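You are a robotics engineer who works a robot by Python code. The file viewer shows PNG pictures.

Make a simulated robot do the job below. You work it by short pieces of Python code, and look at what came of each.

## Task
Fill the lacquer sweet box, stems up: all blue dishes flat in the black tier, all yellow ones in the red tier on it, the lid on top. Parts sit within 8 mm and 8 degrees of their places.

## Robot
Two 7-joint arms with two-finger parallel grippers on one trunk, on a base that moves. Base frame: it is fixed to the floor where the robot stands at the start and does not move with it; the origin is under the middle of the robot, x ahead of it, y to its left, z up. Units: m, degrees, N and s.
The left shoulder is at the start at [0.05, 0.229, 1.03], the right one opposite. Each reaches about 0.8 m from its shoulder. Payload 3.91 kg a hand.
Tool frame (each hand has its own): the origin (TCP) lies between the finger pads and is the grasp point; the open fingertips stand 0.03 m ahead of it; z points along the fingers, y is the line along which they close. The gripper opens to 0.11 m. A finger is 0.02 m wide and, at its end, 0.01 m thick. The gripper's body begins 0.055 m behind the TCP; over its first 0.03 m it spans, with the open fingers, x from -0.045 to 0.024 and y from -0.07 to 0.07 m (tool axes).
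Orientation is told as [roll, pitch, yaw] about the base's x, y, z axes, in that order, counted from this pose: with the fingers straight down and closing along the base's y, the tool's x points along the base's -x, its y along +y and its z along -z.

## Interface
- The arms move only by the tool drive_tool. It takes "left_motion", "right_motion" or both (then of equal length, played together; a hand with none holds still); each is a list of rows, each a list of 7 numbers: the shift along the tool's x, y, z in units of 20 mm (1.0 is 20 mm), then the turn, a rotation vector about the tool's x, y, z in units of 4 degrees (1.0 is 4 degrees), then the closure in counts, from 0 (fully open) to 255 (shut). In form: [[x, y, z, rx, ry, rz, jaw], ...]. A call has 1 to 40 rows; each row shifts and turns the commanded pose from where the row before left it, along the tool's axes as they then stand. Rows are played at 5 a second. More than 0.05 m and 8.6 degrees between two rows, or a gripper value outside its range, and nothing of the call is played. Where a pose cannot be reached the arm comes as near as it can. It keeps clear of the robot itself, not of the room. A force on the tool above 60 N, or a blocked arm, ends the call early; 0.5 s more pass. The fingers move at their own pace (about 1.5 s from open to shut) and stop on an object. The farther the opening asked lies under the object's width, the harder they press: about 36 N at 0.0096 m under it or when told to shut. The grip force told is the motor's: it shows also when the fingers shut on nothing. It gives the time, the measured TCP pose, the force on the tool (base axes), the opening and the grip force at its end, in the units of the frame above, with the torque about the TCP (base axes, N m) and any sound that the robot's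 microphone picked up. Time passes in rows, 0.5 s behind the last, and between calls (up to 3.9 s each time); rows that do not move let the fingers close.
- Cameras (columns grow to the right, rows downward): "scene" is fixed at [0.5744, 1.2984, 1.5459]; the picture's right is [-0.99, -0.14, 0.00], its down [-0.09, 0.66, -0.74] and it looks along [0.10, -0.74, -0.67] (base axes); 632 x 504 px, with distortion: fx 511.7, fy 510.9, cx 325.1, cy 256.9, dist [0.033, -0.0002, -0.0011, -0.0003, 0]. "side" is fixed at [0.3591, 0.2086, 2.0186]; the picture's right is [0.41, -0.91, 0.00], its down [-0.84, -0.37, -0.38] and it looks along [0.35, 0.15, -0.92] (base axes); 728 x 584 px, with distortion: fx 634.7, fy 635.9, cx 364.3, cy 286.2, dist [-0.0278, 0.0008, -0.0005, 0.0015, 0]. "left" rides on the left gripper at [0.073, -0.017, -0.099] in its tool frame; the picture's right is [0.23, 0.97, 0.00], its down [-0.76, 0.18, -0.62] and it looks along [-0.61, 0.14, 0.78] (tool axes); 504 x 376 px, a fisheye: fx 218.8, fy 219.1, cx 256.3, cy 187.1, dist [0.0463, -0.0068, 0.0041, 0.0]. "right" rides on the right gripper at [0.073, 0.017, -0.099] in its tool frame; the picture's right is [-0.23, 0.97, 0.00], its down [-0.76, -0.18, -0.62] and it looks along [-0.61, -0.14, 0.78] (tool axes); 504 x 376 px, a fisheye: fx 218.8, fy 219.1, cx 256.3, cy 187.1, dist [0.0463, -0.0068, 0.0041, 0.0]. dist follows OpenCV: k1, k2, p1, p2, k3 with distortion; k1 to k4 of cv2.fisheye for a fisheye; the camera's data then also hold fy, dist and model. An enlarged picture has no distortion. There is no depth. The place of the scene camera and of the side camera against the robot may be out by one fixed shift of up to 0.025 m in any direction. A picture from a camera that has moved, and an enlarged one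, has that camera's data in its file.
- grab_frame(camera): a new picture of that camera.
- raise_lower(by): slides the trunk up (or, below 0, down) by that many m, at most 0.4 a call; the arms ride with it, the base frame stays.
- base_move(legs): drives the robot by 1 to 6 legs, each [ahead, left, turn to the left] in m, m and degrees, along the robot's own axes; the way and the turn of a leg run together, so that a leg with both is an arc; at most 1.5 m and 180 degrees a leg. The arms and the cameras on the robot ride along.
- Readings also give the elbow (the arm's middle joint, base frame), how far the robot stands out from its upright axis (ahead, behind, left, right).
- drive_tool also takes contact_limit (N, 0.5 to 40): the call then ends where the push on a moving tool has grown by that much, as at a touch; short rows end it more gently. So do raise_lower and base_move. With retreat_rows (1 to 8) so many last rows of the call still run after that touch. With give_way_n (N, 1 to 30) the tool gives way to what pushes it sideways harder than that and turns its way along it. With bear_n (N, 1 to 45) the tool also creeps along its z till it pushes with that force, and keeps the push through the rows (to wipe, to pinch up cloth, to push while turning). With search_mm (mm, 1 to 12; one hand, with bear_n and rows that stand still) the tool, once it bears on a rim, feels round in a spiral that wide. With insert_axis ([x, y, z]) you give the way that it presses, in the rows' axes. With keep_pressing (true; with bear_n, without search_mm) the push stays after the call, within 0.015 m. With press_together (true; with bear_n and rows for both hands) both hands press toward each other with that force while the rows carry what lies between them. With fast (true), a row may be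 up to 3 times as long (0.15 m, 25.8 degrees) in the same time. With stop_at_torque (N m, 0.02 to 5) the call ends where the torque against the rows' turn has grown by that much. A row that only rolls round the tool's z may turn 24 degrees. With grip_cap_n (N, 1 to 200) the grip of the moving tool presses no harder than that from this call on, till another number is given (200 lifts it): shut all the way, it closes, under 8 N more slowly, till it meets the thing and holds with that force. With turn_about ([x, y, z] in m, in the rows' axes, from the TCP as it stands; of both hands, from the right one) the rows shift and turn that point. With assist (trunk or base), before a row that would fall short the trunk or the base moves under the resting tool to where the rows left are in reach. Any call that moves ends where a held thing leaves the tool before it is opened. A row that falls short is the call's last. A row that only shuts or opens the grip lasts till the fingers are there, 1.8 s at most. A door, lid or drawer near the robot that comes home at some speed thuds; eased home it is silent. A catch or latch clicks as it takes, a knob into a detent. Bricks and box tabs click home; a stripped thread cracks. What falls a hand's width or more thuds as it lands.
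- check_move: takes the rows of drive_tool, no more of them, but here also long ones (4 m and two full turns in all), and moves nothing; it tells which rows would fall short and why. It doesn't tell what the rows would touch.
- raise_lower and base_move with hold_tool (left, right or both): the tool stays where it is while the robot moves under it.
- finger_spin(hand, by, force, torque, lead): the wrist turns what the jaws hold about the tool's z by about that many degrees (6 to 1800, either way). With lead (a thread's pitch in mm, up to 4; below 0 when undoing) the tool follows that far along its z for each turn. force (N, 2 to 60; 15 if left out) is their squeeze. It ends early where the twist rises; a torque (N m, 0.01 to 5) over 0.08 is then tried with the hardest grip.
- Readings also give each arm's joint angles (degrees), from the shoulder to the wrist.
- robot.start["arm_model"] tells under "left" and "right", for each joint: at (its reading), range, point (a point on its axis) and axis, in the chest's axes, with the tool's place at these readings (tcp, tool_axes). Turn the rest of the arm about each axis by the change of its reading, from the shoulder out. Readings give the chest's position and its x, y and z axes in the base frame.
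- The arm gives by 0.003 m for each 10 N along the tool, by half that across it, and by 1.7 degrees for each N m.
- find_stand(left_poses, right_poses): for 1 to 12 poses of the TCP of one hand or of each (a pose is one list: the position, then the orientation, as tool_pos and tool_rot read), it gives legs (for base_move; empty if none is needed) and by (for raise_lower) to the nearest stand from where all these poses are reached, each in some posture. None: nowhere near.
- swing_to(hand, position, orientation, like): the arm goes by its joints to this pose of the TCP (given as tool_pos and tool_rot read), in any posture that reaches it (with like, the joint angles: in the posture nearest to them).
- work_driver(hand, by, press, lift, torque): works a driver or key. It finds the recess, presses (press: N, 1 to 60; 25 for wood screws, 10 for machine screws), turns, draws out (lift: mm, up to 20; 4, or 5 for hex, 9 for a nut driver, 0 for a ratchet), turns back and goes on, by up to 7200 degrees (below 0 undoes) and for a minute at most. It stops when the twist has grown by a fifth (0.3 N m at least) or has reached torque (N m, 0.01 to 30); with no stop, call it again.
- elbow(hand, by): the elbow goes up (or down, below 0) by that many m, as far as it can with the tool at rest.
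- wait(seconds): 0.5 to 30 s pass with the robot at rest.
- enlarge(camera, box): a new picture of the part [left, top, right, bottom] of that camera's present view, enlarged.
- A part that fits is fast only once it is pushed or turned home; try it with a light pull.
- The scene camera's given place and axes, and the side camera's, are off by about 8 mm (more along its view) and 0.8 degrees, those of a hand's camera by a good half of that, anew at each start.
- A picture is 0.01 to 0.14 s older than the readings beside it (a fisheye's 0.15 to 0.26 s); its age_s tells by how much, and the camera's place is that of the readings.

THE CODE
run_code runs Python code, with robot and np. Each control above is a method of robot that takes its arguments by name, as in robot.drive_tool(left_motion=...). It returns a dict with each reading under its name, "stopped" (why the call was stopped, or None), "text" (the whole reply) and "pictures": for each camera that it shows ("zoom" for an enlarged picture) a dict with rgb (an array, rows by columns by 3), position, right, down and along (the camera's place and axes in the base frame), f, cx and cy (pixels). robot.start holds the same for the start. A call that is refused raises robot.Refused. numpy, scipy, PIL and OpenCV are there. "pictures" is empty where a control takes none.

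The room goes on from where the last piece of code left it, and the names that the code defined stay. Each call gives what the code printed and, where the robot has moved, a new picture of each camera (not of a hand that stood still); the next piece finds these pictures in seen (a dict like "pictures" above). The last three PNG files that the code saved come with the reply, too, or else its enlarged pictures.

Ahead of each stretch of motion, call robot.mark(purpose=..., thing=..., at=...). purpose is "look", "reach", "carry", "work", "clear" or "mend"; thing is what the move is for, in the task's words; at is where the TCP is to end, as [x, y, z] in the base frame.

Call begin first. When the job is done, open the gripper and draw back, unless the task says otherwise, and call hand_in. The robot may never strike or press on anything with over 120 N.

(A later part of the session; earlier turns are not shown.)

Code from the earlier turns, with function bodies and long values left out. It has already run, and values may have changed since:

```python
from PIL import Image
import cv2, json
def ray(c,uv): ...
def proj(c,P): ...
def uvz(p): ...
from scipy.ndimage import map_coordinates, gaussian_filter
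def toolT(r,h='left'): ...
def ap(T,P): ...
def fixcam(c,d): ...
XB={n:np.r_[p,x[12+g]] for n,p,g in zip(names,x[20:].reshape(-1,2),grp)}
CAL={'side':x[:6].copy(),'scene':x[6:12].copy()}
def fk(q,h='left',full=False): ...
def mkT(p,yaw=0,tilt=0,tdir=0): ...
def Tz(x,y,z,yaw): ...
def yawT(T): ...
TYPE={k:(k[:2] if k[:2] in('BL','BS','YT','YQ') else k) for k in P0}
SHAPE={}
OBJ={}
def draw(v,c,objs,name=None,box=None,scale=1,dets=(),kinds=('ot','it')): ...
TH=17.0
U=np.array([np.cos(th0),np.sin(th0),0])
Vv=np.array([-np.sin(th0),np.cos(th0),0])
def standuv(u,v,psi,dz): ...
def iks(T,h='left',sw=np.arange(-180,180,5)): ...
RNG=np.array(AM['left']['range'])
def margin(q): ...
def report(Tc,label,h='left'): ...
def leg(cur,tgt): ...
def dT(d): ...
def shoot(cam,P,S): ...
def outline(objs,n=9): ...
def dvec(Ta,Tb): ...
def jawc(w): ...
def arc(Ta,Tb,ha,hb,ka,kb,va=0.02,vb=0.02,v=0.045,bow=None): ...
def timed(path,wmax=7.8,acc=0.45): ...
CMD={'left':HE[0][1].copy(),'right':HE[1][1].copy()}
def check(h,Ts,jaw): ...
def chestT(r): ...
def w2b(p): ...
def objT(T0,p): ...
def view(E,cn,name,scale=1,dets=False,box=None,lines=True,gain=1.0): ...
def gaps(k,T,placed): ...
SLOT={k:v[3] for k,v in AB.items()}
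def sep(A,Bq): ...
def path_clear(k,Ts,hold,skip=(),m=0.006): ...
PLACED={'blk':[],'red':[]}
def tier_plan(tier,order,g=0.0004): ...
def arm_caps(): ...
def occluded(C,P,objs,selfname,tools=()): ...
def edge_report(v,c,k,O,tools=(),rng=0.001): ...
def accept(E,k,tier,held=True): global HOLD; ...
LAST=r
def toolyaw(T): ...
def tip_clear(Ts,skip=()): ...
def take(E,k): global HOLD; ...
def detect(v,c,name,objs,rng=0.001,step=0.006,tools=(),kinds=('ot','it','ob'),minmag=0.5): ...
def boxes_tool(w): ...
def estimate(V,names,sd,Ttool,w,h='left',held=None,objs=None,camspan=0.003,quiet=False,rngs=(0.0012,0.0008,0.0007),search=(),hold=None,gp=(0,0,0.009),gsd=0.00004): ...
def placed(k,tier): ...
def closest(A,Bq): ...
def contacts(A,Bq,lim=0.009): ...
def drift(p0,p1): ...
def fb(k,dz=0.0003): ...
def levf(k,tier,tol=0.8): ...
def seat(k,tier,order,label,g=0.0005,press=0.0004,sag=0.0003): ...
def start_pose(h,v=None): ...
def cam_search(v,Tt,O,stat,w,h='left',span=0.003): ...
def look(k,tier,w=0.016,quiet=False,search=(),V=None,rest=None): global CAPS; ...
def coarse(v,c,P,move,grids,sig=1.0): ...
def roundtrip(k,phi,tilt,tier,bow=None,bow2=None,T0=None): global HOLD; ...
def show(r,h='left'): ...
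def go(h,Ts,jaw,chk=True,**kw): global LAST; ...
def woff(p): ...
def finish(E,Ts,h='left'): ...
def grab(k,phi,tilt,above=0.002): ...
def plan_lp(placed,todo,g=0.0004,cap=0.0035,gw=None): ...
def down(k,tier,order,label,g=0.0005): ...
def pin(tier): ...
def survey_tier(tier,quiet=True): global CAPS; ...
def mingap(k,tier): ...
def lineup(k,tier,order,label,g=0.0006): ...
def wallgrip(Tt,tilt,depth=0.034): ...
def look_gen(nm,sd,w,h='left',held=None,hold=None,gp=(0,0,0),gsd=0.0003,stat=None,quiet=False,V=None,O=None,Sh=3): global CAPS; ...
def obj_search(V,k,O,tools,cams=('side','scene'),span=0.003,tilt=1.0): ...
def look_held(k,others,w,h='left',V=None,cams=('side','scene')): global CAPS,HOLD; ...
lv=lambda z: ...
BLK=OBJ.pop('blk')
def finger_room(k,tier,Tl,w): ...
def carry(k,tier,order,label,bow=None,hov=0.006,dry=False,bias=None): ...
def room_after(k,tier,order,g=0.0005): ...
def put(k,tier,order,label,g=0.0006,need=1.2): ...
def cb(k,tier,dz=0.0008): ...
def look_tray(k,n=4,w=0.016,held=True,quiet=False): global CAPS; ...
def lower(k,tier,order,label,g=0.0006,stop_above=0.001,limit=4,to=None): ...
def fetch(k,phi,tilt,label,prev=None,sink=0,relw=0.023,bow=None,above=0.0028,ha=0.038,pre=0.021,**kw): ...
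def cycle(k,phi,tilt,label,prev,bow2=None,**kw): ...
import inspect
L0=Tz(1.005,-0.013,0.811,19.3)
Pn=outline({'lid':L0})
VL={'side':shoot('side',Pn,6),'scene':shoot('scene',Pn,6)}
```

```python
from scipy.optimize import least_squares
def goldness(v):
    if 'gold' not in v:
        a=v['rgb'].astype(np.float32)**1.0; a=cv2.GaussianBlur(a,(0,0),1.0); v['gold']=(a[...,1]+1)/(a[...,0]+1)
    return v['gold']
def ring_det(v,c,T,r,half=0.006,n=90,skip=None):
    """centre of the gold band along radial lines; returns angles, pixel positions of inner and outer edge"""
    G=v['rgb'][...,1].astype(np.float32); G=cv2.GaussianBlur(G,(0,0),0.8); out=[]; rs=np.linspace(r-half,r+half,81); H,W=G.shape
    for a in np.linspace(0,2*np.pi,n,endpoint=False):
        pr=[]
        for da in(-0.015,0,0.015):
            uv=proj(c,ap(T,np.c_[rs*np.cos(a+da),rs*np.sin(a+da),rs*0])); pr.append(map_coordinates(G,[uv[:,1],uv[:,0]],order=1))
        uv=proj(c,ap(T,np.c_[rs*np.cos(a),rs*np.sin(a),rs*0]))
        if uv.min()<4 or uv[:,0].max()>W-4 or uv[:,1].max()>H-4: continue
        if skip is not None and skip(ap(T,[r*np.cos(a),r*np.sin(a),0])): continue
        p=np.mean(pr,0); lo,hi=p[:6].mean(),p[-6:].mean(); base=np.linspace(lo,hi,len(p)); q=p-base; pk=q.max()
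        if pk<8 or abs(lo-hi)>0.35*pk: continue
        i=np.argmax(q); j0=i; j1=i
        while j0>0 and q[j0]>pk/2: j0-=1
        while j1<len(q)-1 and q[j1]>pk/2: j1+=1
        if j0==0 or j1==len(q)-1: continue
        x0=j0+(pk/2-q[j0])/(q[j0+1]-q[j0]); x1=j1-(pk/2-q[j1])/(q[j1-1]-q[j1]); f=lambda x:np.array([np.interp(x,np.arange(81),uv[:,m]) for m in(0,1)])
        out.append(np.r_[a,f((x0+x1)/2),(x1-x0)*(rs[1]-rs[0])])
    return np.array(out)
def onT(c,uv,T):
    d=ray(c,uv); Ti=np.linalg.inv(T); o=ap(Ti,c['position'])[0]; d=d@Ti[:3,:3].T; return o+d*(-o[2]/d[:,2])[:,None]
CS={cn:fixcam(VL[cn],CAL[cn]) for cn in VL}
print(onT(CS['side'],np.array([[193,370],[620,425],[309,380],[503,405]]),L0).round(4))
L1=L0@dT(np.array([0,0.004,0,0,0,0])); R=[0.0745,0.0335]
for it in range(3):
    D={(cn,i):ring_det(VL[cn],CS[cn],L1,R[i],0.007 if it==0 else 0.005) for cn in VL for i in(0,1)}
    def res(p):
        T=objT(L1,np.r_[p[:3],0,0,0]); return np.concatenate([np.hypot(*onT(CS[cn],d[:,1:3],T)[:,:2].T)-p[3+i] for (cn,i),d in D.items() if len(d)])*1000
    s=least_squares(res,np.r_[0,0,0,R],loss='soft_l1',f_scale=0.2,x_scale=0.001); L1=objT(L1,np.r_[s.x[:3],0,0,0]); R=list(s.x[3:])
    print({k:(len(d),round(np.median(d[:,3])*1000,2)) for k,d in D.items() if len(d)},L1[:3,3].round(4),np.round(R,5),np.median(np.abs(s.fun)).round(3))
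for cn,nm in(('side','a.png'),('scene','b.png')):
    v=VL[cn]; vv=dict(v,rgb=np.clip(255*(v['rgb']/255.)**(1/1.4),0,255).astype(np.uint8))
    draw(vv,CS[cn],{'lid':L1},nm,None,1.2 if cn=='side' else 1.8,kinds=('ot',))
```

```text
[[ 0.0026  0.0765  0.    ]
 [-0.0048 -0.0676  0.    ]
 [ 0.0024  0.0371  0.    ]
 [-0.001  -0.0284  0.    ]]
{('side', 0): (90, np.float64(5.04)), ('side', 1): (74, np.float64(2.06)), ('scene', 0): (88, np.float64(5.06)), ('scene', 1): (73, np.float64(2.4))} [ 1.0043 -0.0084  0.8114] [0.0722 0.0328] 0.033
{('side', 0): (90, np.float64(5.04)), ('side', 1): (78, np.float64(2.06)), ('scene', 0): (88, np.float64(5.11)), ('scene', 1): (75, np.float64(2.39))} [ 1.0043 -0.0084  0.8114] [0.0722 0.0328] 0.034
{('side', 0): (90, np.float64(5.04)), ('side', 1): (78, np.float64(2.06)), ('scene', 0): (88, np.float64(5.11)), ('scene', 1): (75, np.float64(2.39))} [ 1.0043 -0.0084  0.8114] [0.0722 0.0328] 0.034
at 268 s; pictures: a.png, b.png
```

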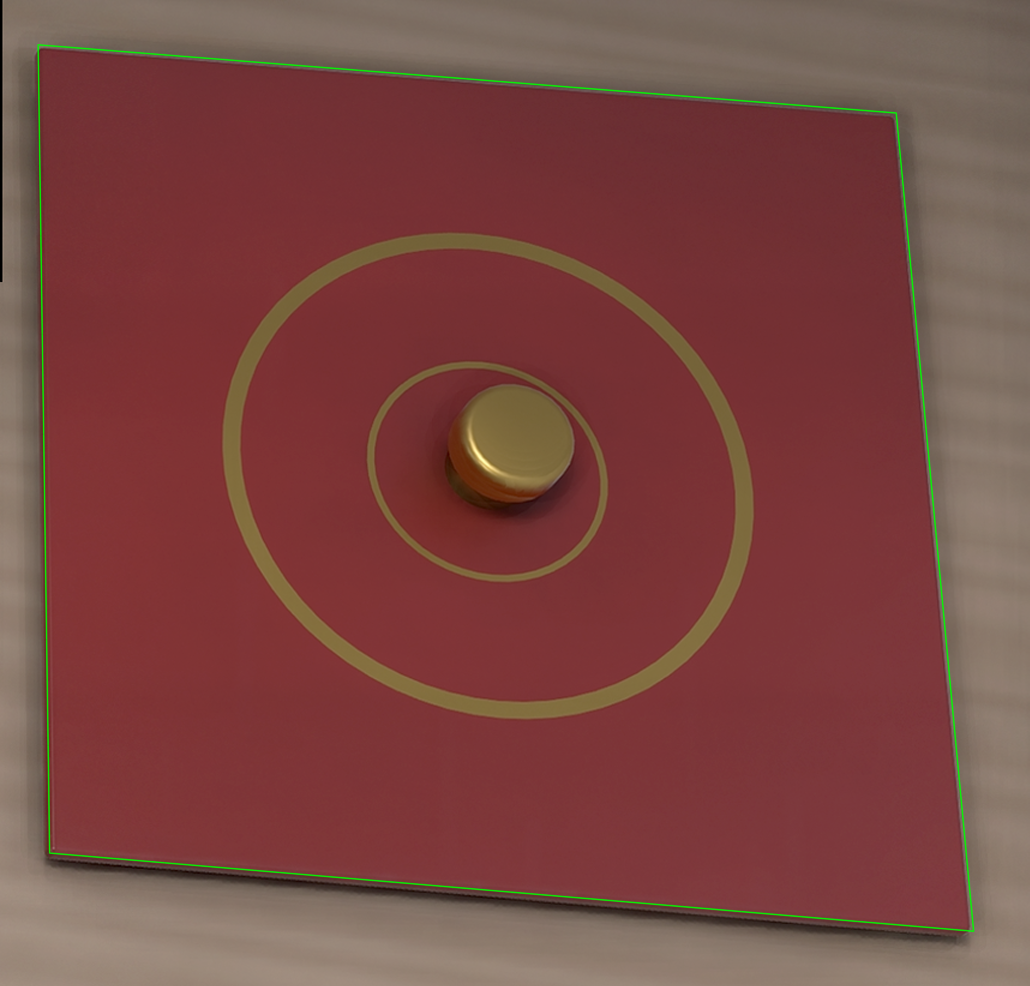

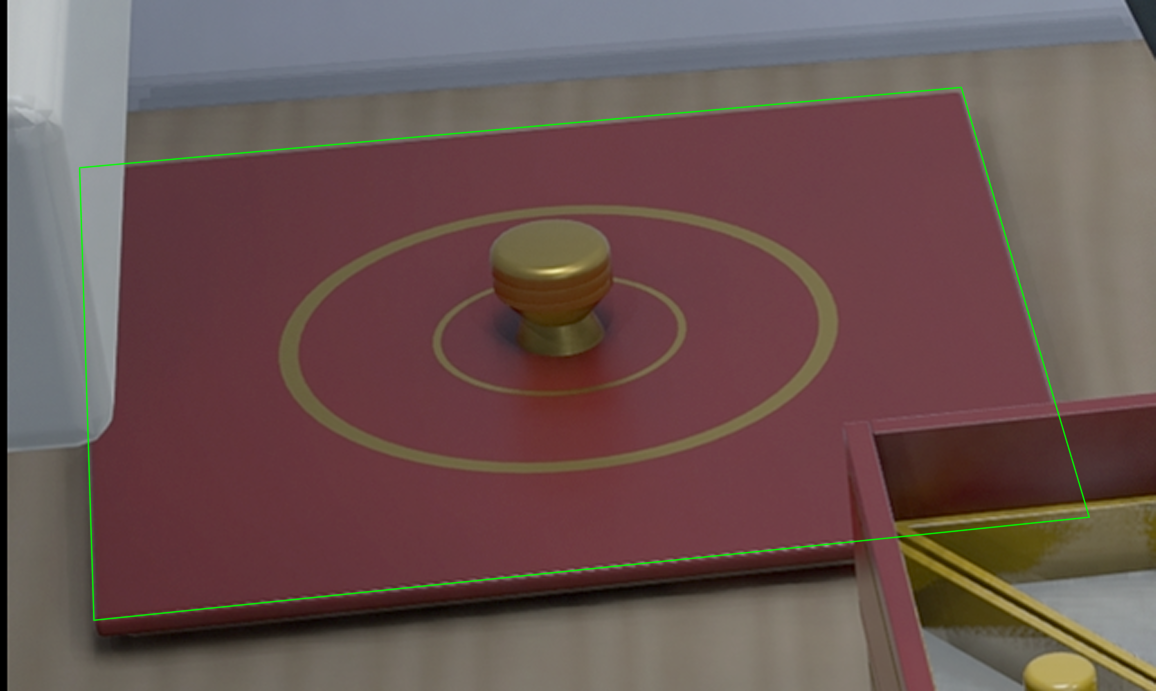

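```python
def redness(v):
    if 'redn' not in v:
        a=cv2.GaussianBlur(v['rgb'].astype(np.float32),(0,0),0.8); v['redn']=a
    return v['redn']
def edge_prof(v,c,T,i,s,half=0.005,z=0.0,hs=0.1255,n=61):
    A=redness(v); e=np.array([[0,-1],[1,0],[0,1],[-1,0]][i]); t=np.array([-e[1],e[0]]); ds=np.linspace(-half,half,n); pr=[]
    for dl in np.linspace(-0.004,0.004,5):
        uv=proj(c,ap(T,np.c_[np.outer(hs+ds,e)+t*(s+dl),ds*0+z])); pr.append(np.stack([map_coordinates(A[...,m],[uv[:,1],uv[:,0]],order=1) for m in range(3)],1))
    return ds,np.mean(pr,0)
for cn in VL:
    o=ap(np.linalg.inv(L1),CS[cn]['position'])[0]; print(cn,o.round(2))
    for i in range(4):
        ss=np.linspace(-0.11,0.11,12); off=[]
        for s in ss:
            ds,p=edge_prof(VL[cn],CS[cn],L1,i,s,0.007); q=p[:,0]-p[:,1]; g=-np.gradient(q); k=np.argmax(g[2:-2])+2
            off.append(ds[k]+(ds[1]-ds[0])*0.5*(g[k-1]-g[k+1])/(g[k-1]-2*g[k]+g[k+1]))
        off=np.array(off); print('  edge',i,(off*1000).round(1),'slope deg',np.degrees(np.polyfit(ss,off,1)[0]).round(2))
# knob overlay
def knob_draw(v,c,T,prof,name,scale=4,gain=1.4):
    p0=proj(c,ap(T,[0,0,0.014]))[0]; hw=int(0.032*np.linalg.norm(proj(c,ap(T,[0,0,0.014])+c['right']*0.001)[0]-p0)*1000); box=[int(p0[0]-hw),int(p0[1]-hw),int(p0[0]+hw),int(p0[1]+hw)]
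    img=np.clip(255*(v['rgb']/255.)**(1/gain),0,255).astype(np.uint8); a=cv2.resize(np.ascontiguousarray(img[box[1]:box[3],box[0]:box[2]]),None,fx=scale,fy=scale,interpolation=cv2.INTER_CUBIC)
    f=lambda uv:(((uv-box[:2]+0.5)*scale-0.5)*16).astype(np.int32); an=np.linspace(0,2*np.pi,49)
    for r,z in prof: cv2.polylines(a,[f(proj(c,ap(T,np.c_[r*np.cos(an),r*np.sin(an),an*0+z])))],False,(0,255,0),1,cv2.LINE_AA,4)
    if name: Image.fromarray(a).save(name)
    return a
PROF=[(0.0115,0),(0.016,0.018),(0.016,0.026),(0.013,0.029)]
a=[knob_draw(VL['scene'],CS['scene'],L1,p,None,4) for p in([],PROF)]; Image.fromarray(np.hstack(a)).save('a.png')
a=[knob_draw(VL['side'],CS['side'],L1,p,None,3) for p in([],PROF)]; Image.fromarray(np.hstack(a)).save('b.png')
```

```text
side [-0.55  0.43  1.19]
  edge 0 [-1.  -0.9 -0.9 -1.  -1.  -0.9 -0.9 -0.9 -0.9 -0.9 -0.9 -0.8] slope deg 0.03
  edge 1 [-1.2 -1.2 -1.2 -1.2 -1.1 -1.1 -1.1 -1.1 -1.  -1.  -1.  -1. ] slope deg 0.06
  edge 2 [0.6 0.5 0.5 0.5 0.7 0.8 0.7 0.7 0.7 0.7 0.8 0.8] slope deg 0.06
  edge 3 [0.5 0.5 0.5 0.5 0.5 0.5 0.7 0.7 0.7 0.7 0.7 0.6] slope deg 0.06
scene [0.03 1.38 0.72]
  edge 0 [-2.7 -2.6 -2.6 -2.5 -2.4 -2.3 -2.4 -2.3 -2.3 -2.1 -2.  -1.9] slope deg 0.19
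  edge 1 [-0.6  5.6  2.8  5.6  5.3 -5.  -4.8 -4.1 -0.6 -0.6 -0.5 -0.6] slope deg -1.38
  edge 2 [-18.4   7.6  -0.5  -0.9  -0.8  -0.8  -1.   -0.9  -0.9   4.7  -4.8  -4.9] slope deg 0.72
  edge 3 [-4.3  1.  -0.4 -0.9 -0.8 -0.9 -0.8 -0.8 -0.8 -0.8 -0.7 -0.8] slope deg 0.21
at 268 s; pictures: a.png, b.png
```

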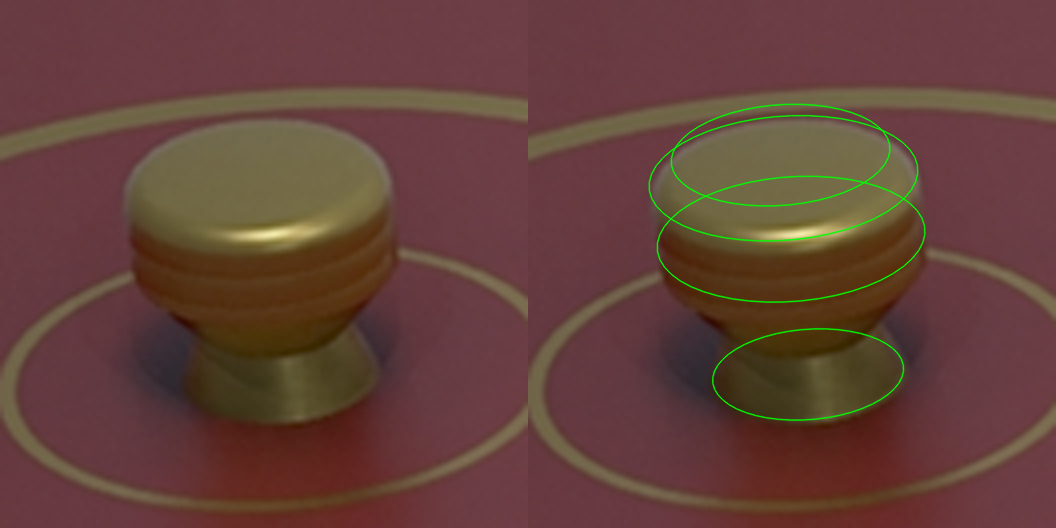

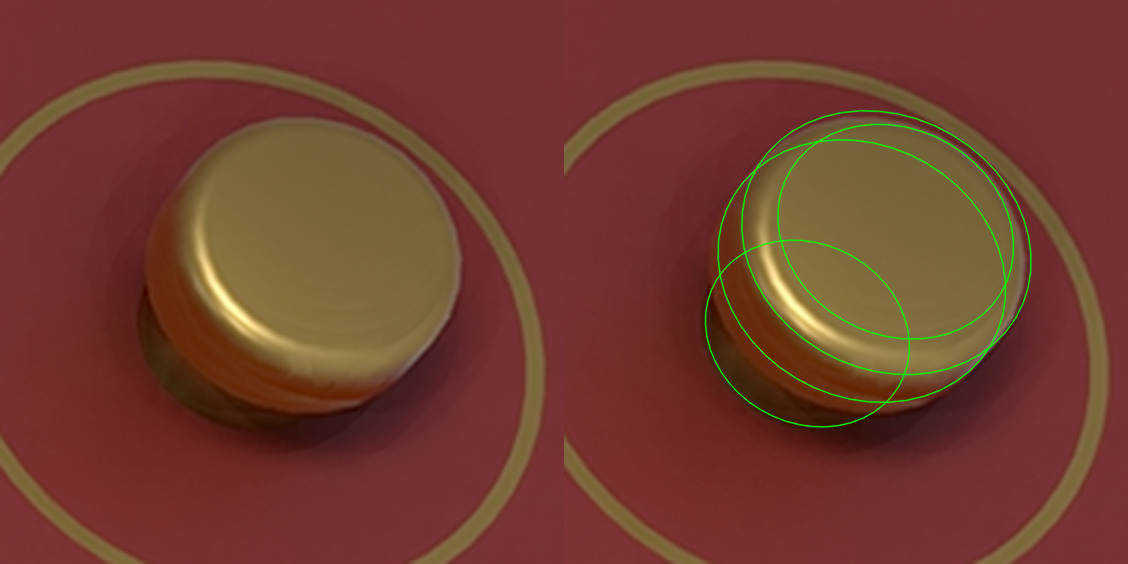

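```python
L1=Tz(*L1[:3,3],19.25); OBJ['lid']=L1
print({k:v for k,v in LAST.items() if k not in('pictures','text')})
print(robot.start['arm_model']['right'])
print(uvz(OBJ['lid'][:3,3]),uvz(OBJ['red'][:3,3]),yawT(OBJ['red']))
```

```text
{'stopped': None, 'clock': 268.2, 'left_tool_pos': [0.7133, 0.2751, 0.9184], 'left_tool_rot': [0.0, -0.2, 131.3], 'left_force': [0.3, 0.0, 0.0], 'left_mean force': [0.16, 0.09, -0.34], 'left_moment': [-0.01, 0.02, -0.03], 'left_gripper_width': 0.0149, 'left_grasp_force': 22.5, 'left_joint angles': [87.7, 22.6, -101.3, 87.3, -91.4, 77.9, 32.6], 'left_elbow': [0.6501, 0.5646, 1.1711], 'right_tool_pos': [0.3981, -0.0438, 1.1272], 'right_tool_rot': [0.0, 0.1, -85.8], 'right_force': [0.0, 0.1, -0.7], 'right_mean force': [0.06, 0.17, 0.04], 'right_moment': [-0.02, -0.01, 0.02], 'right_gripper_width': 0.11, 'right_grasp_force': 0.0, 'right_joint angles': [118.3, 85.4, -88.1, 134.7, -66.2, 109.2, -56.8], 'right_elbow': [0.1613, -0.2025, 1.2114], "left joints allow a turn about the tool's z of": [200.0, -140.0], 'trunk travel left (down, up)': [-0.406, 0.097], 'robot x, y, heading': [0.2303, 0.3387, -15.9], 'stands out': [0.581, 0.295, 0.395, 0.599], 'chest position': [0.2271, 0.3404, 1.1884], 'chest axes': [[0.9609, -0.277, 0.0], [0.277, 0.9609, 0.0], [0.0, 0.0, 1.0]]}
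{'at': [112.24, 11.39, -71.58, 93.01, -65.49, 110.05, -90.33], 'range': [[-66.0, 170.0], [-23.0, 147.0], [-147.0, 147.0], [2.0, 144.0], [-164.0, 164.0], [-115.0, 115.0], [-172.0, 172.0]], 'point': [[0.05, -0.1646, 0.0], [0.05, -0.229, 0.0], [0.1344, -0.2474, 0.0345], [0.3324, -0.2716, 0.1223], [0.3511, -0.1844, 0.1631], [0.3524, 0.0072, 0.2331], [0.3524, 0.0072, 0.1781]], 'axis': [[0.0, -1.0, 0.0], [0.3785, 0.0, -0.9256], [0.9074, -0.1975, 0.3711], [-0.4169, -0.3098, 0.8545], [0.0061, 0.9392, 0.3434], [-1.0, 0.0065, -0.0001], [0.0001, 0.0006, -1.0]], 'slides': [False, False, False, False, False, False, False], 'tcp': [0.3524, 0.0073, 0.0431], 'tool_axes': [[-1.0, 0.0007, -0.0001], [0.0007, 1.0, 0.0006], [0.0001, 0.0006, -1.0]]}
[[ 0.958  -0.3017  0.8114]] [[0.7614 0.0565 0.9078]] 19.276955472220433
at 268 s; pictures: none, as the robot has not moved
```

```python
def chest_at(u,v,psi,z=1.188): p=u*U+v*Vv; return Tz(p[0]-0.003,p[1],z,TH+psi)
def sols(Tw,Tch,h):
    d,o=iks(np.linalg.inv(Tch)@Tw,h); out=[]
    for s,q,e in o:
        if margin(q).min()>4:
            T,p=fk(q,h,True); out.append((s,q,uvz(ap(Tch,p[3]))[0]))
    return d,out
pl=OBJ['lid'][:3,3]+[0,0,0.035]; pb=OBJ['red'][:3,3]+[0,0,0.040]
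for h,stands in(('right',[(0.33,0.10,0),(0.36,0.10,0),(0.33,0.10,15),(0.33,0.10,30),(0.33,0.16,30),(0.33,0.05,30),(0.38,0.12,0)]),('left',[(0.33,0.0,-60),(0.33,-0.05,-45),(0.33,0.0,-45),(0.36,0.0,-75)])):
    for st in stands:
        for z in(1.188,1.12):
            Tch=chest_at(*st,z); s=''
            for nm,p in(('lid',pl),('box',pb)):
                d,o=sols(mkT(p,TH+(0 if h=='right' else 90)),Tch,h); s+=' | %s d %.3f n %d'%(nm,d,len(o))
                if o: s+=' sw %d..%d elbow v %.2f..%.2f z %.2f..%.2f q4 %d'%(o[0][0],o[-1][0],min(a[2][1] for a in o),max(a[2][1] for a in o),min(a[2][2] for a in o),max(a[2][2] for a in o),o[0][1][3])
            print(h,st,z,s)
```

```text
right (0.33, 0.1, 0) 1.188  | lid d 0.625 n 0 | box d 0.429 n 18 sw 60..145 elbow v -0.23..-0.14 z 1.05..1.34 q4 98
right (0.33, 0.1, 0) 1.12  | lid d 0.612 n 0 | box d 0.427 n 18 sw 65..150 elbow v -0.23..-0.13 z 1.04..1.32 q4 98
right (0.36, 0.1, 0) 1.188  | lid d 0.597 n 24 sw -140..-25 elbow v -0.19..-0.15 z 1.05..1.16 q4 32 | box d 0.403 n 19 sw 60..150 elbow v -0.24..-0.12 z 1.05..1.36 q4 105
right (0.36, 0.1, 0) 1.12  | lid d 0.584 n 25 sw -140..-20 elbow v -0.18..-0.13 z 0.99..1.15 q4 42 | box d 0.400 n 18 sw 70..155 elbow v -0.24..-0.12 z 1.05..1.34 q4 105
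right (0.33, 0.1, 15) 1.188  | lid d 0.578 n 24 sw -140..-25 elbow v -0.16..-0.11 z 1.02..1.18 q4 45 | box d 0.369 n 16 sw 60..135 elbow v -0.24..-0.17 z 1.04..1.33 q4 113
right (0.33, 0.1, 15) 1.12  | lid d 0.564 n 26 sw -145..-20 elbow v -0.16..-0.10 z 0.97..1.17 q4 52 | box d 0.366 n 14 sw 70..135 elbow v -0.24..-0.18 z 1.05..1.30 q4 113
right (0.33, 0.1, 30) 1.188  | lid d 0.547 n 27 sw -150..25 elbow v -0.23..-0.07 z 0.99..1.22 q4 60 | box d 0.309 n 11 sw 65..115 elbow v -0.24..-0.21 z 1.05..1.27 q4 126
right (0.33, 0.1, 30) 1.12  | lid d 0.532 n 28 sw -165..-30 elbow v -0.16..-0.05 z 0.95..1.22 q4 66 | box d 0.306 n 10 sw 70..115 elbow v -0.24..-0.22 z 1.04..1.24 q4 127
right (0.33, 0.16, 30) 1.188  | lid d 0.575 n 31 sw -145..50 elbow v -0.22..-0.07 z 1.02..1.19 q4 47 | box d 0.289 n 9 sw 65..105 elbow v -0.24..-0.22 z 1.05..1.23 q4 131
right (0.33, 0.16, 30) 1.12  | lid d 0.561 n 35 sw -165..40 elbow v -0.22..-0.06 z 0.96..1.19 q4 54 | box d 0.285 n 7 sw 70..100 elbow v -0.24..-0.22 z 1.04..1.18 q4 131
right (0.33, 0.05, 30) 1.188  | lid d 0.528 n 36 sw -150..120 elbow v -0.36..-0.07 z 0.98..1.24 q4 67 | box d 0.333 n 13 sw 65..125 elbow v -0.24..-0.19 z 1.05..1.31 q4 121
right (0.33, 0.05, 30) 1.12  | lid d 0.513 n 34 sw -160..105 elbow v -0.37..-0.06 z 0.95..1.23 q4 73 | box d 0.330 n 12 sw 70..125 elbow v -0.24..-0.21 z 1.04..1.28 q4 122
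right (0.38, 0.12, 0) 1.188  | lid d 0.585 n 24 sw -140..-25 elbow v -0.16..-0.12 z 1.03..1.18 q4 41 | box d 0.376 n 18 sw 60..145 elbow v -0.24..-0.13 z 1.04..1.36 q4 111
right (0.38, 0.12, 0) 1.12  | lid d 0.571 n 25 sw -140..-20 elbow v -0.17..-0.10 z 0.98..1.16 q4 49 | box d 0.373 n 17 sw 70..150 elbow v -0.24..-0.14 z 1.05..1.34 q4 112
left (0.33, 0.0, -60) 1.188  | lid d 0.573 n 47 sw -140..135 elbow v -0.20..-0.04 z 1.02..1.19 q4 48 | box d 0.217 n 0
left (0.33, 0.0, -60) 1.12  | lid d 0.559 n 49 sw -140..135 elbow v -0.21..-0.03 z 0.96..1.17 q4 55 | box d 0.212 n 0
left (0.33, -0.05, -45) 1.188  | lid d 0.596 n 48 sw -140..140 elbow v -0.17..-0.06 z 1.05..1.16 q4 33 | box d 0.243 n 0
left (0.33, -0.05, -45) 1.12  | lid d 0.582 n 50 sw -140..140 elbow v -0.19..-0.04 z 0.99..1.15 q4 43 | box d 0.239 n 0
left (0.33, 0.0, -45) 1.188  | lid d 0.629 n 0 | box d 0.252 n 8 sw -145..90 elbow v -0.09..0.36 z 1.05..1.38 q4 138
left (0.33, 0.0, -45) 1.12  | lid d 0.616 n 0 | box d 0.248 n 7 sw -155..85 elbow v -0.06..0.35 z 1.03..1.38 q4 139
left (0.36, 0.0, -75) 1.188  | lid d 0.506 n 48 sw -145..125 elbow v -0.28..-0.01 z 0.96..1.24 q4 75 | box d 0.183 n 0
left (0.36, 0.0, -75) 1.12  | lid d 0.490 n 37 sw -150..115 elbow v -0.29..-0.01 z 0.95..1.23 q4 81 | box d 0.177 n 0
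at 268 s; pictures: none, as the robot has not moved
```

```python
print(RNG); print(robot.start['arm_model']['left']['range'], robot.start['arm_model']['left']['at'])
Tch=chest_at(0.35,0.09,15)
for nm,p in(('lid',pl),('box',pb)):
    for yaw in(0,):
        d,o=iks(np.linalg.inv(Tch)@mkT(p,TH+yaw),'right',np.arange(-180,180,20))
        print(nm,yaw,round(d,3))
        for s,q,e in o:
            T,pp=fk(q,'right',True); print('  ',s,q.round().astype(int).tolist(),uvz(ap(Tch,pp[3]))[0].round(2),round(margin(q).min()))
print('current right',np.round(LAST['right_joint angles']))
d,o=iks(np.linalg.inv(chestT(LAST))@toolT(LAST,'right'),'right',np.arange(-180,180,20))
for s,q,e in o: print('  ',s,q.round().astype(int).tolist())
```

```text
[[ -66.  170.]
 [ -23.  147.]
 [-147.  147.]
 [   2.  144.]
 [-164.  164.]
 [-115.  115.]
 [-172.  172.]]
[[-66.0, 170.0], [-23.0, 147.0], [-147.0, 147.0], [2.0, 144.0], [-164.0, 164.0], [-115.0, 115.0], [-172.0, 172.0]] [3.21, 123.95, 32.61, 116.13, -42.92, 101.39, -139.58]
lid 0 0.557
   -180 [104, 34, 172, 56, 0, 46, 160] [ 0.74 -0.22  1.23] -25
   -160 [101, 25, 156, 56, 26, 48, 147] [ 0.76 -0.18  1.22] -9
   -140 [96, 18, 140, 56, 50, 54, 137] [ 0.76 -0.14  1.2 ] 7
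   -120 [89, 11, 124, 56, 71, 62, 132] [ 0.76 -0.11  1.17] 23
   -100 [80, 7, 107, 56, 89, 71, 130] [ 0.76 -0.1   1.13] 30
   -80 [71, 6, 91, 56, 106, 81, 131] [ 0.75 -0.09  1.09] 29
   -60 [62, 7, 74, 56, 124, 89, 135] [ 0.73 -0.1   1.05] 26
   -40 [54, 11, 58, 56, 141, 97, 142] [ 0.71 -0.13  1.02] 18
   -20 [46, 17, 42, 56, 160, 101, 150] [ 0.7  -0.16  1.  ] 4
   0 [41, 25, 26, 56, -180, 103, 160] [ 0.68 -0.2   0.99] -16
   20 [38, 34, 10, 56, -160, 101, 169] [ 0.67 -0.24  1.  ] 3
   40 [38, 43, -8, 56, -141, 97, 178] [ 0.66 -0.28  1.02] -6
   60 [42, 51, -29, 56, -124, 89, -176] [ 0.66 -0.31  1.05] -4
   80 [53, 58, -56, 56, -106, 81, -172] [ 0.66 -0.33  1.09] 0
   100 [70, 61, -89, 56, -89, 71, -170] [ 0.67 -0.33  1.13] 2
   120 [88, 59, -122, 56, -71, 62, -172] [ 0.69 -0.32  1.17] 0
   140 [99, 52, -149, 56, -50, 54, -178] [ 0.71 -0.3   1.2 ] -6
   160 [104, 43, -170, 56, -26, 48, 173] [ 0.73 -0.26  1.22] -23
box 0 0.356
   -180 [140, -10, -169, 116, 0, 22, -150] [ 0.65 -0.01  1.41] -22
   -160 [141, -26, -179, 116, 44, 29, 172] [0.6  0.06 1.39] -32
   -140 [139, -43, 168, 116, 68, 44, 156] [0.56 0.13 1.35] -21
   -120 [130, -58, 150, 116, 81, 60, 150] [0.52 0.17 1.28] -35
   -100 [101, -70, 113, 116, 92, 77, 149] [0.5  0.19 1.2 ] -47
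   -80 [53, -68, 57, 116, 102, 94, 151] [0.49 0.18 1.12] -45
   -60 [30, -55, 25, 116, 113, 111, 157] [0.49 0.15 1.04] -32
   -40 [23, -39, 9, 116, 129, 126, 167] [0.51 0.1  0.97] -16
   -20 [22, -23, -3, 116, 150, 137, -176] [0.54 0.03 0.93] -22
   0 [24, -6, -13, 116, -180, 141, -150] [ 0.59 -0.04  0.92] -26
   20 [30, 10, -24, 116, -150, 137, -125] [ 0.63 -0.12  0.93] -22
   40 [39, 24, -38, 116, -129, 126, -108] [ 0.67 -0.18  0.97] -11
   60 [53, 35, -56, 116, -113, 111, -98] [ 0.71 -0.22  1.04] 4
   80 [73, 42, -80, 116, -102, 94, -92] [ 0.73 -0.24  1.12] 21
   100 [95, 41, -106, 116, -92, 77, -90] [ 0.74 -0.24  1.2 ] 28
   120 [114, 33, -128, 116, -81, 60, -91] [ 0.74 -0.2   1.28] 19
   140 [127, 21, -145, 116, -68, 44, -97] [ 0.72 -0.15  1.35] 2
   160 [135, 6, -158, 116, -44, 29, -113] [ 0.69 -0.08  1.39] -11
current right [118.  85. -88. 135. -66. 109. -57.]
   -180 [-177, -1, 157, 135, 0, 49, -133]
   -160 [175, -18, 147, 135, 22, 53, -157]
   -140 [162, -32, 134, 135, 40, 62, -176]
   -120 [143, -42, 114, 135, 52, 76, 170]
   -100 [119, -45, 88, 135, 60, 91, 160]
   -80 [94, -41, 63, 135, 66, 108, 151]
   -60 [76, -30, 44, 135, 69, 125, 143]
   -40 [64, -16, 31, 135, 70, 143, 134]
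   -20 [56, 1, 22, 135, 63, 160, 119]
   0 [51, 18, 14, 135, -1, 172, 46]
   20 [47, 36, 8, 135, -63, 160, -25]
   40 [45, 54, 1, 135, -70, 143, -40]
   60 [49, 72, -11, 135, -69, 125, -49]
   80 [135, 85, -105, 135, -66, 108, -57]
   100 [-167, 70, -171, 135, -60, 91, -66]
   120 [-164, 52, 178, 135, -52, 76, -77]
   140 [-167, 34, 171, 135, -40, 62, -90]
   160 [-171, 16, 165, 135, -22, 53, -109]
at 268 s; pictures: none, as the robot has not moved
```

```python
z=robot.enlarge(camera='side',box=[300,380,728,584])['pictures']['zoom']; c=fixcam(z,CAL['side'])
a=np.clip(255*(z['rgb']/255.)**(1/1.5),0,255).astype(np.uint8).copy(); print(a.shape)
def W3(u,v,zz): return u*U+v*Vv+np.array([0,0,zz])
for u,zz,col in((0.603,0.802,(0,255,0)),(0.62,0.1,(255,0,0)),(0.58,0.6,(0,128,255))):
    uv=proj(c,np.array([W3(u,v,zz) for v in np.linspace(-0.45,0.3,9)])); cv2.polylines(a,[uv.astype(np.int32)],False,col,1,cv2.LINE_AA)
Image.fromarray(cv2.resize(a,None,fx=1.5,fy=1.5,interpolation=cv2.INTER_CUBIC)).save('a.png')
p=robot.grab_frame(camera='right')['pictures']['right']; Image.fromarray(cv2.resize(np.clip(255*(p['rgb']/255.)**(1/1.5),0,255).astype(np.uint8),None,fx=2,fy=2,interpolation=cv2.INTER_CUBIC)).save('b.png'); PR=p; ZS=z
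```

```text
(581, 728, 3)
at 268 s; pictures: a.png, b.png
```

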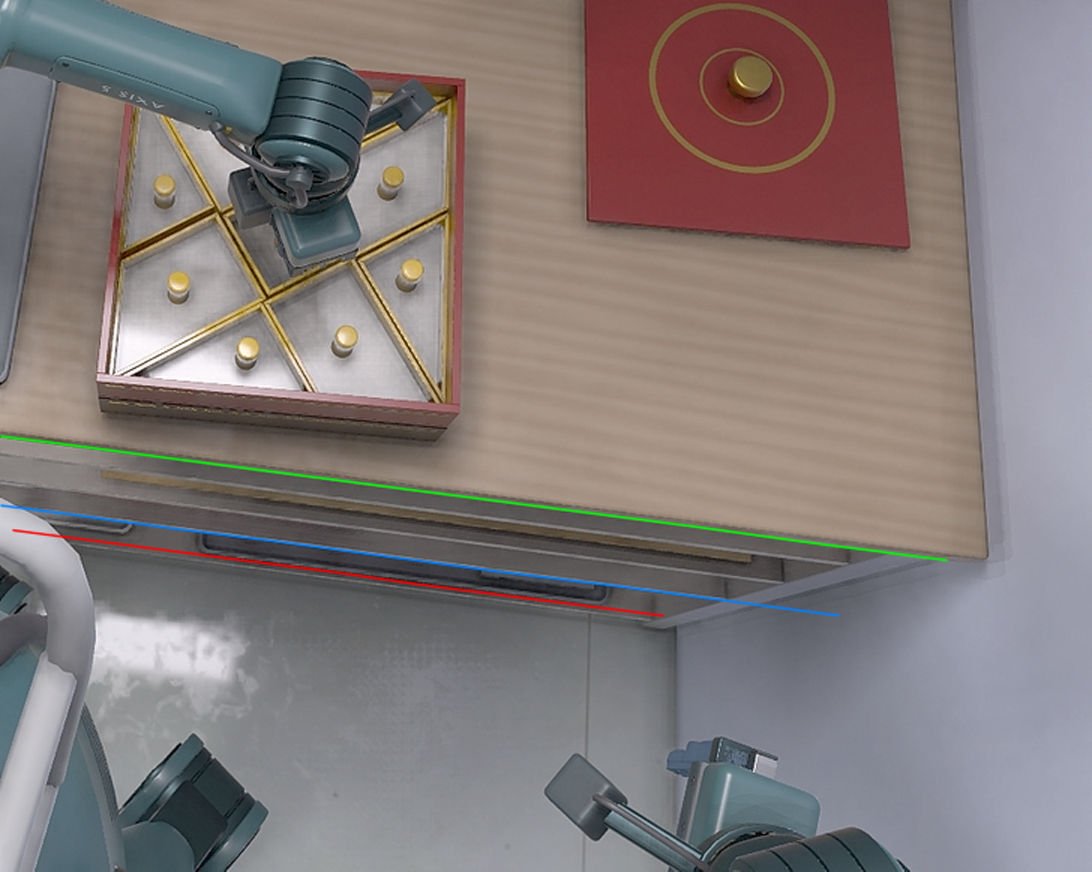

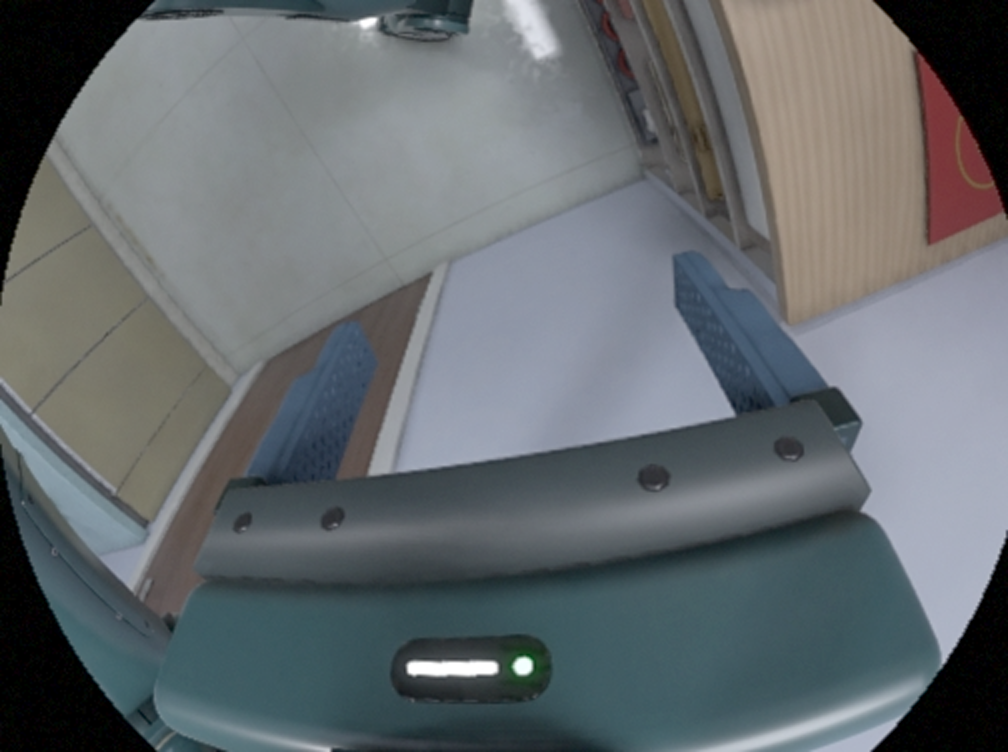

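```python
Tb0=Tz(0.2303,0.3387,0,-16)
T0=CMD['left']; Tp=mkT(ap(Tb0,[0.34,0.26,1.09])[0],-16+115)
TsL=timed(arc(T0,Tp,0.04,0.0,0.05,0.0,va=0.022))
jwL=[jawc(0.023) if np.linalg.norm((T-T0)[:3,3])<0.035 else 0 for T in TsL]
print(len(TsL),check('left',TsL,jwL)); print(uvz(np.array([T[:3,3] for T in TsL])).round(3))
report(np.linalg.inv(chestT(LAST))@Tp,'park')
ST=(0.33,0.135,24); Tch=chest_at(*ST)
for yaw in(-45,-70,-90):
    for nm,p in(('lid',pl),('lid up',pl+[0,0,0.12]),('box up',pb+[0,0,0.04]),('box',pb)):
        d,o=sols(mkT(p,TH+yaw),Tch,'right'); o=[a for a in o if a[0]>30]; b=min(o,key=lambda a:abs(a[0]-85))
        print(yaw,nm,round(d,3),o[0][0],o[-1][0],b[0],b[1].round().astype(int).tolist(),b[2].round(2))
tg=standuv(*ST,0); lg=leg((0.2303,0.3387,-16.0),(tg[0],tg[1],tg[3])); print(tg,lg)
loc=lambda p:ap(np.linalg.inv(Tb0),p)[0]
eR,hR,eL,hL=loc(LAST['right_elbow']),loc(LAST['right_tool_pos']),np.array([0.12,0.54,1.2]),loc(Tp[:3,3])
from scipy.linalg import expm
X=np.zeros((4,4)); X[0,1],X[1,0]=-np.radians(lg[2]),np.radians(lg[2]); X[:2,3]=lg[:2]
for t in np.linspace(0,1,6):
    B=Tb0@expm(X*t); print(round(t,1),[uvz(ap(B,p))[0][:2].round(3).tolist() for p in([0,0,0],[0.19,0.19,0],[0.19,-0.19,0],eR,hR,hL)])
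```

```text
10 every row is in reach
[[0.761 0.056 0.929]
 [0.761 0.056 0.951]
 [0.761 0.062 0.975]
 [0.759 0.093 1.002]
 [0.756 0.132 1.024]
 [0.754 0.171 1.043]
 [0.751 0.212 1.06 ]
 [0.748 0.253 1.077]
 [0.747 0.28  1.087]
 [0.746 0.289 1.09 ]]
park d 0.309 swivel 75 110 low 90 [111, 67, -95, 127, -74, 97, -5]
-45 lid 0.572 35 135 85 [40, 69, -44, 49, -101, 78, -136] [ 0.67 -0.27  1.1 ]
-45 lid up 0.552 35 110 85 [63, 78, -61, 58, -96, 90, -132] [ 0.66 -0.3   1.16]
-45 box up 0.315 70 115 85 [78, 64, -78, 125, -94, 94, -51] [ 0.71 -0.24  1.16]
-45 box 0.319 65 120 85 [70, 64, -77, 125, -100, 90, -51] [ 0.71 -0.24  1.14]
-70 lid 0.572 35 135 85 [40, 69, -44, 49, -101, 78, -111] [ 0.67 -0.27  1.1 ]
-70 lid up 0.552 35 110 85 [63, 78, -61, 58, -96, 90, -107] [ 0.66 -0.3   1.16]
-70 box up 0.315 70 115 85 [78, 64, -78, 125, -94, 94, -26] [ 0.71 -0.24  1.16]
-70 box 0.319 65 120 85 [70, 64, -77, 125, -100, 90, -26] [ 0.71 -0.24  1.14]
-90 lid 0.572 35 135 85 [40, 69, -44, 49, -101, 78, -91] [ 0.67 -0.27  1.1 ]
-90 lid up 0.552 35 110 85 [63, 78, -61, 58, -96, 90, -87] [ 0.66 -0.3   1.16]
-90 box up 0.315 70 115 85 [78, 64, -78, 125, -94, 94, -6] [ 0.71 -0.24  1.16]
-90 box 0.319 65 120 85 [70, 64, -77, 125, -100, 90, -6] [ 0.71 -0.24  1.14]
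(np.float64(0.27611038933023224), np.float64(0.22558380461351296), 0, 41.0) [0.02110113244814843, -0.1254601156837634, 57.00000000000001]
0.0 [[0.319, 0.257], [0.582, 0.312], [0.375, -0.006], [0.095, -0.241], [0.368, -0.158], [0.746, 0.289]]
0.2 [[0.312, 0.232], [0.558, 0.339], [0.418, -0.014], [0.19, -0.3], [0.441, -0.165], [0.723, 0.349]]
0.4 [[0.309, 0.207], [0.529, 0.36], [0.462, -0.014], [0.295, -0.338], [0.514, -0.156], [0.689, 0.403]]
0.6 [[0.311, 0.182], [0.497, 0.376], [0.505, -0.004], [0.405, -0.356], [0.584, -0.134], [0.645, 0.449]]
0.8 [[0.318, 0.157], [0.462, 0.384], [0.545, 0.013], [0.517, -0.351], [0.649, -0.098], [0.593, 0.485]]
1.0 [[0.33, 0.135], [0.426, 0.386], [0.581, 0.039], [0.625, -0.324], [0.704, -0.05], [0.535, 0.511]]
at 268 s; pictures: scene, side
```

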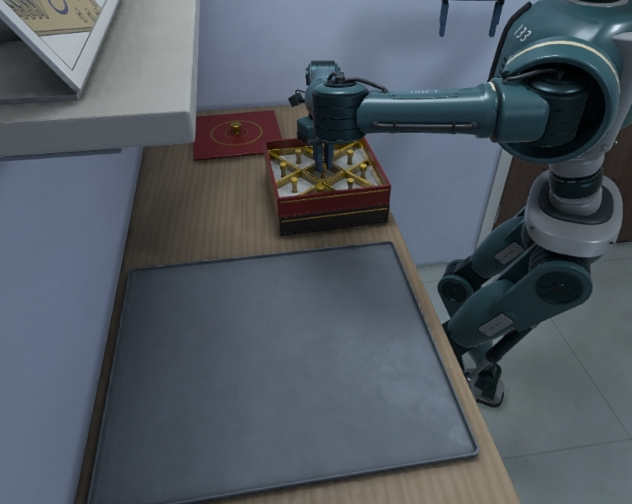

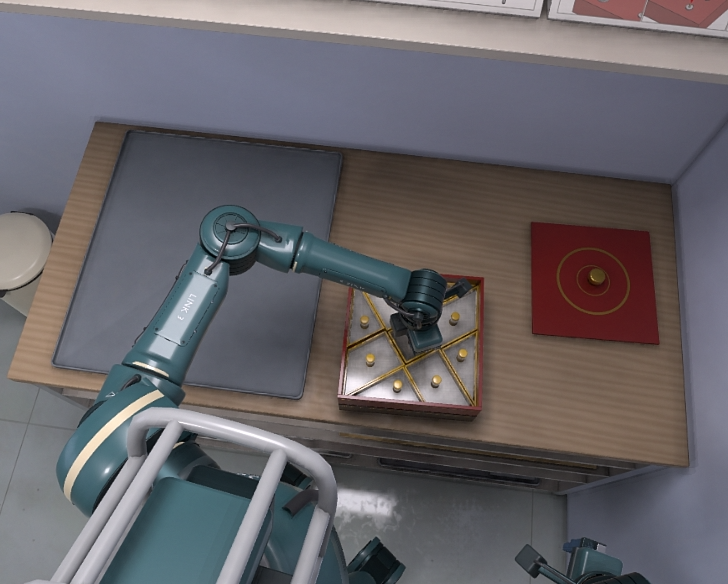

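```python
robot.mark(purpose='clear',thing='yellow square dish',at=w2b(Tp[:3,3]))
go('left',[T0],jawc(0.023),chk=False)
r=go('left',TsL,jwL,chk=False)
lid_=OBJ.pop('lid'); E=survey_tier('red',quiet=False); OBJ['lid']=lid_
for k in PLACED['red']: print(k,dvec(OBJ['red']@SLOT[k],OBJ[k]).round(1))
print('red vs black',dvec(BLK,OBJ['red']).round(2))
view(E,'side','b.png',1.3,gain=1.3,lines=False); view(E,'scene','c.png',1.5,gain=1.4,lines=False)
```

```text
t 268.8 stop None F [0.3, -0.2, -0.5] M [-0.01, 0.02, 0.01] w 0.0232 0.1 q [88, 23, -101, 87, -91, 78, 32] chest z 1.1884
t 271.3 stop None F [0.1, 0.1, 0.2] M [0.0, -0.04, -0.03] w 0.1102 0.0 q [107, 67, -89, 127, -75, 99, -4] chest z 1.187
   red d [-0.1  0.  -0. ] 0.01  side n494 0.14 scene n297 0.30
   YT1 d [-0.1 -0.1 -0. ] -0.05  side n131 0.16 scene n37 0.30
   YQ3 d [-0.2 -0.  -0. ] -0.06  side n165 0.12 scene n82 0.16
   YT3 d [-0.  -0.2 -0. ] -0.10  side n150 0.08 scene n104 0.26
   YQ1 d [-0.1 -0.  -0. ] -0.01  side n180 0.09 scene n129 0.27
   YT2 d [-0. -0. -0.] 0.00  side n168 0.06 scene n58 0.28
   YQ2 d [-0.1  0.1 -0. ] 0.14  side n124 0.18 scene n56 0.34
   YT4 d [-0.1 -0.2 -0. ] -0.09  side n97 0.26 scene n1 0.76
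   YQ4 d [ 0.1 -0.  -0. ] -0.23  side n138 0.19 scene n60 0.28
   YS d [ 0. -0. -0.] 0.07  side n136 0.13 scene n116 0.25
   survey moved {'red': 0.1, 'YT1': 0.1, 'YQ3': 0.2, 'YT3': 0.2, 'YQ1': 0.1, 'YT2': 0.0, 'YQ2': 0.1, 'YT4': 0.2, 'YQ4': 0.2, 'YS': 0.0} med 0.41
YT1 [  0.9  -1.1 -22.7   0.    0.   -0.4]
YQ3 [ -0.3   0.  -22.7  -0.   -0.    0.1]
YT3 [ -1.7   0.8 -22.7  -0.    0.    0.1]
YQ1 [ -0.3  -0.8 -22.7   0.   -0.   -0.3]
YT2 [ -0.3   0.2 -22.7  -0.   -0.    0.1]
YQ2 [ -0.9  -0.5 -22.7   0.    0.    0.2]
YT4 [ -1.8   0.5 -22.7   0.   -0.    0.1]
YQ4 [  0.1  -1.8 -22.7  -0.    0.    0. ]
YS [ -0.4   0.3 -22.7   0.   -0.    0.1]
red vs black [ 0.88  0.05 51.04 -0.   -0.    0.  ]
at 271 s; pictures: scene, left, side, b.png, c.png
```

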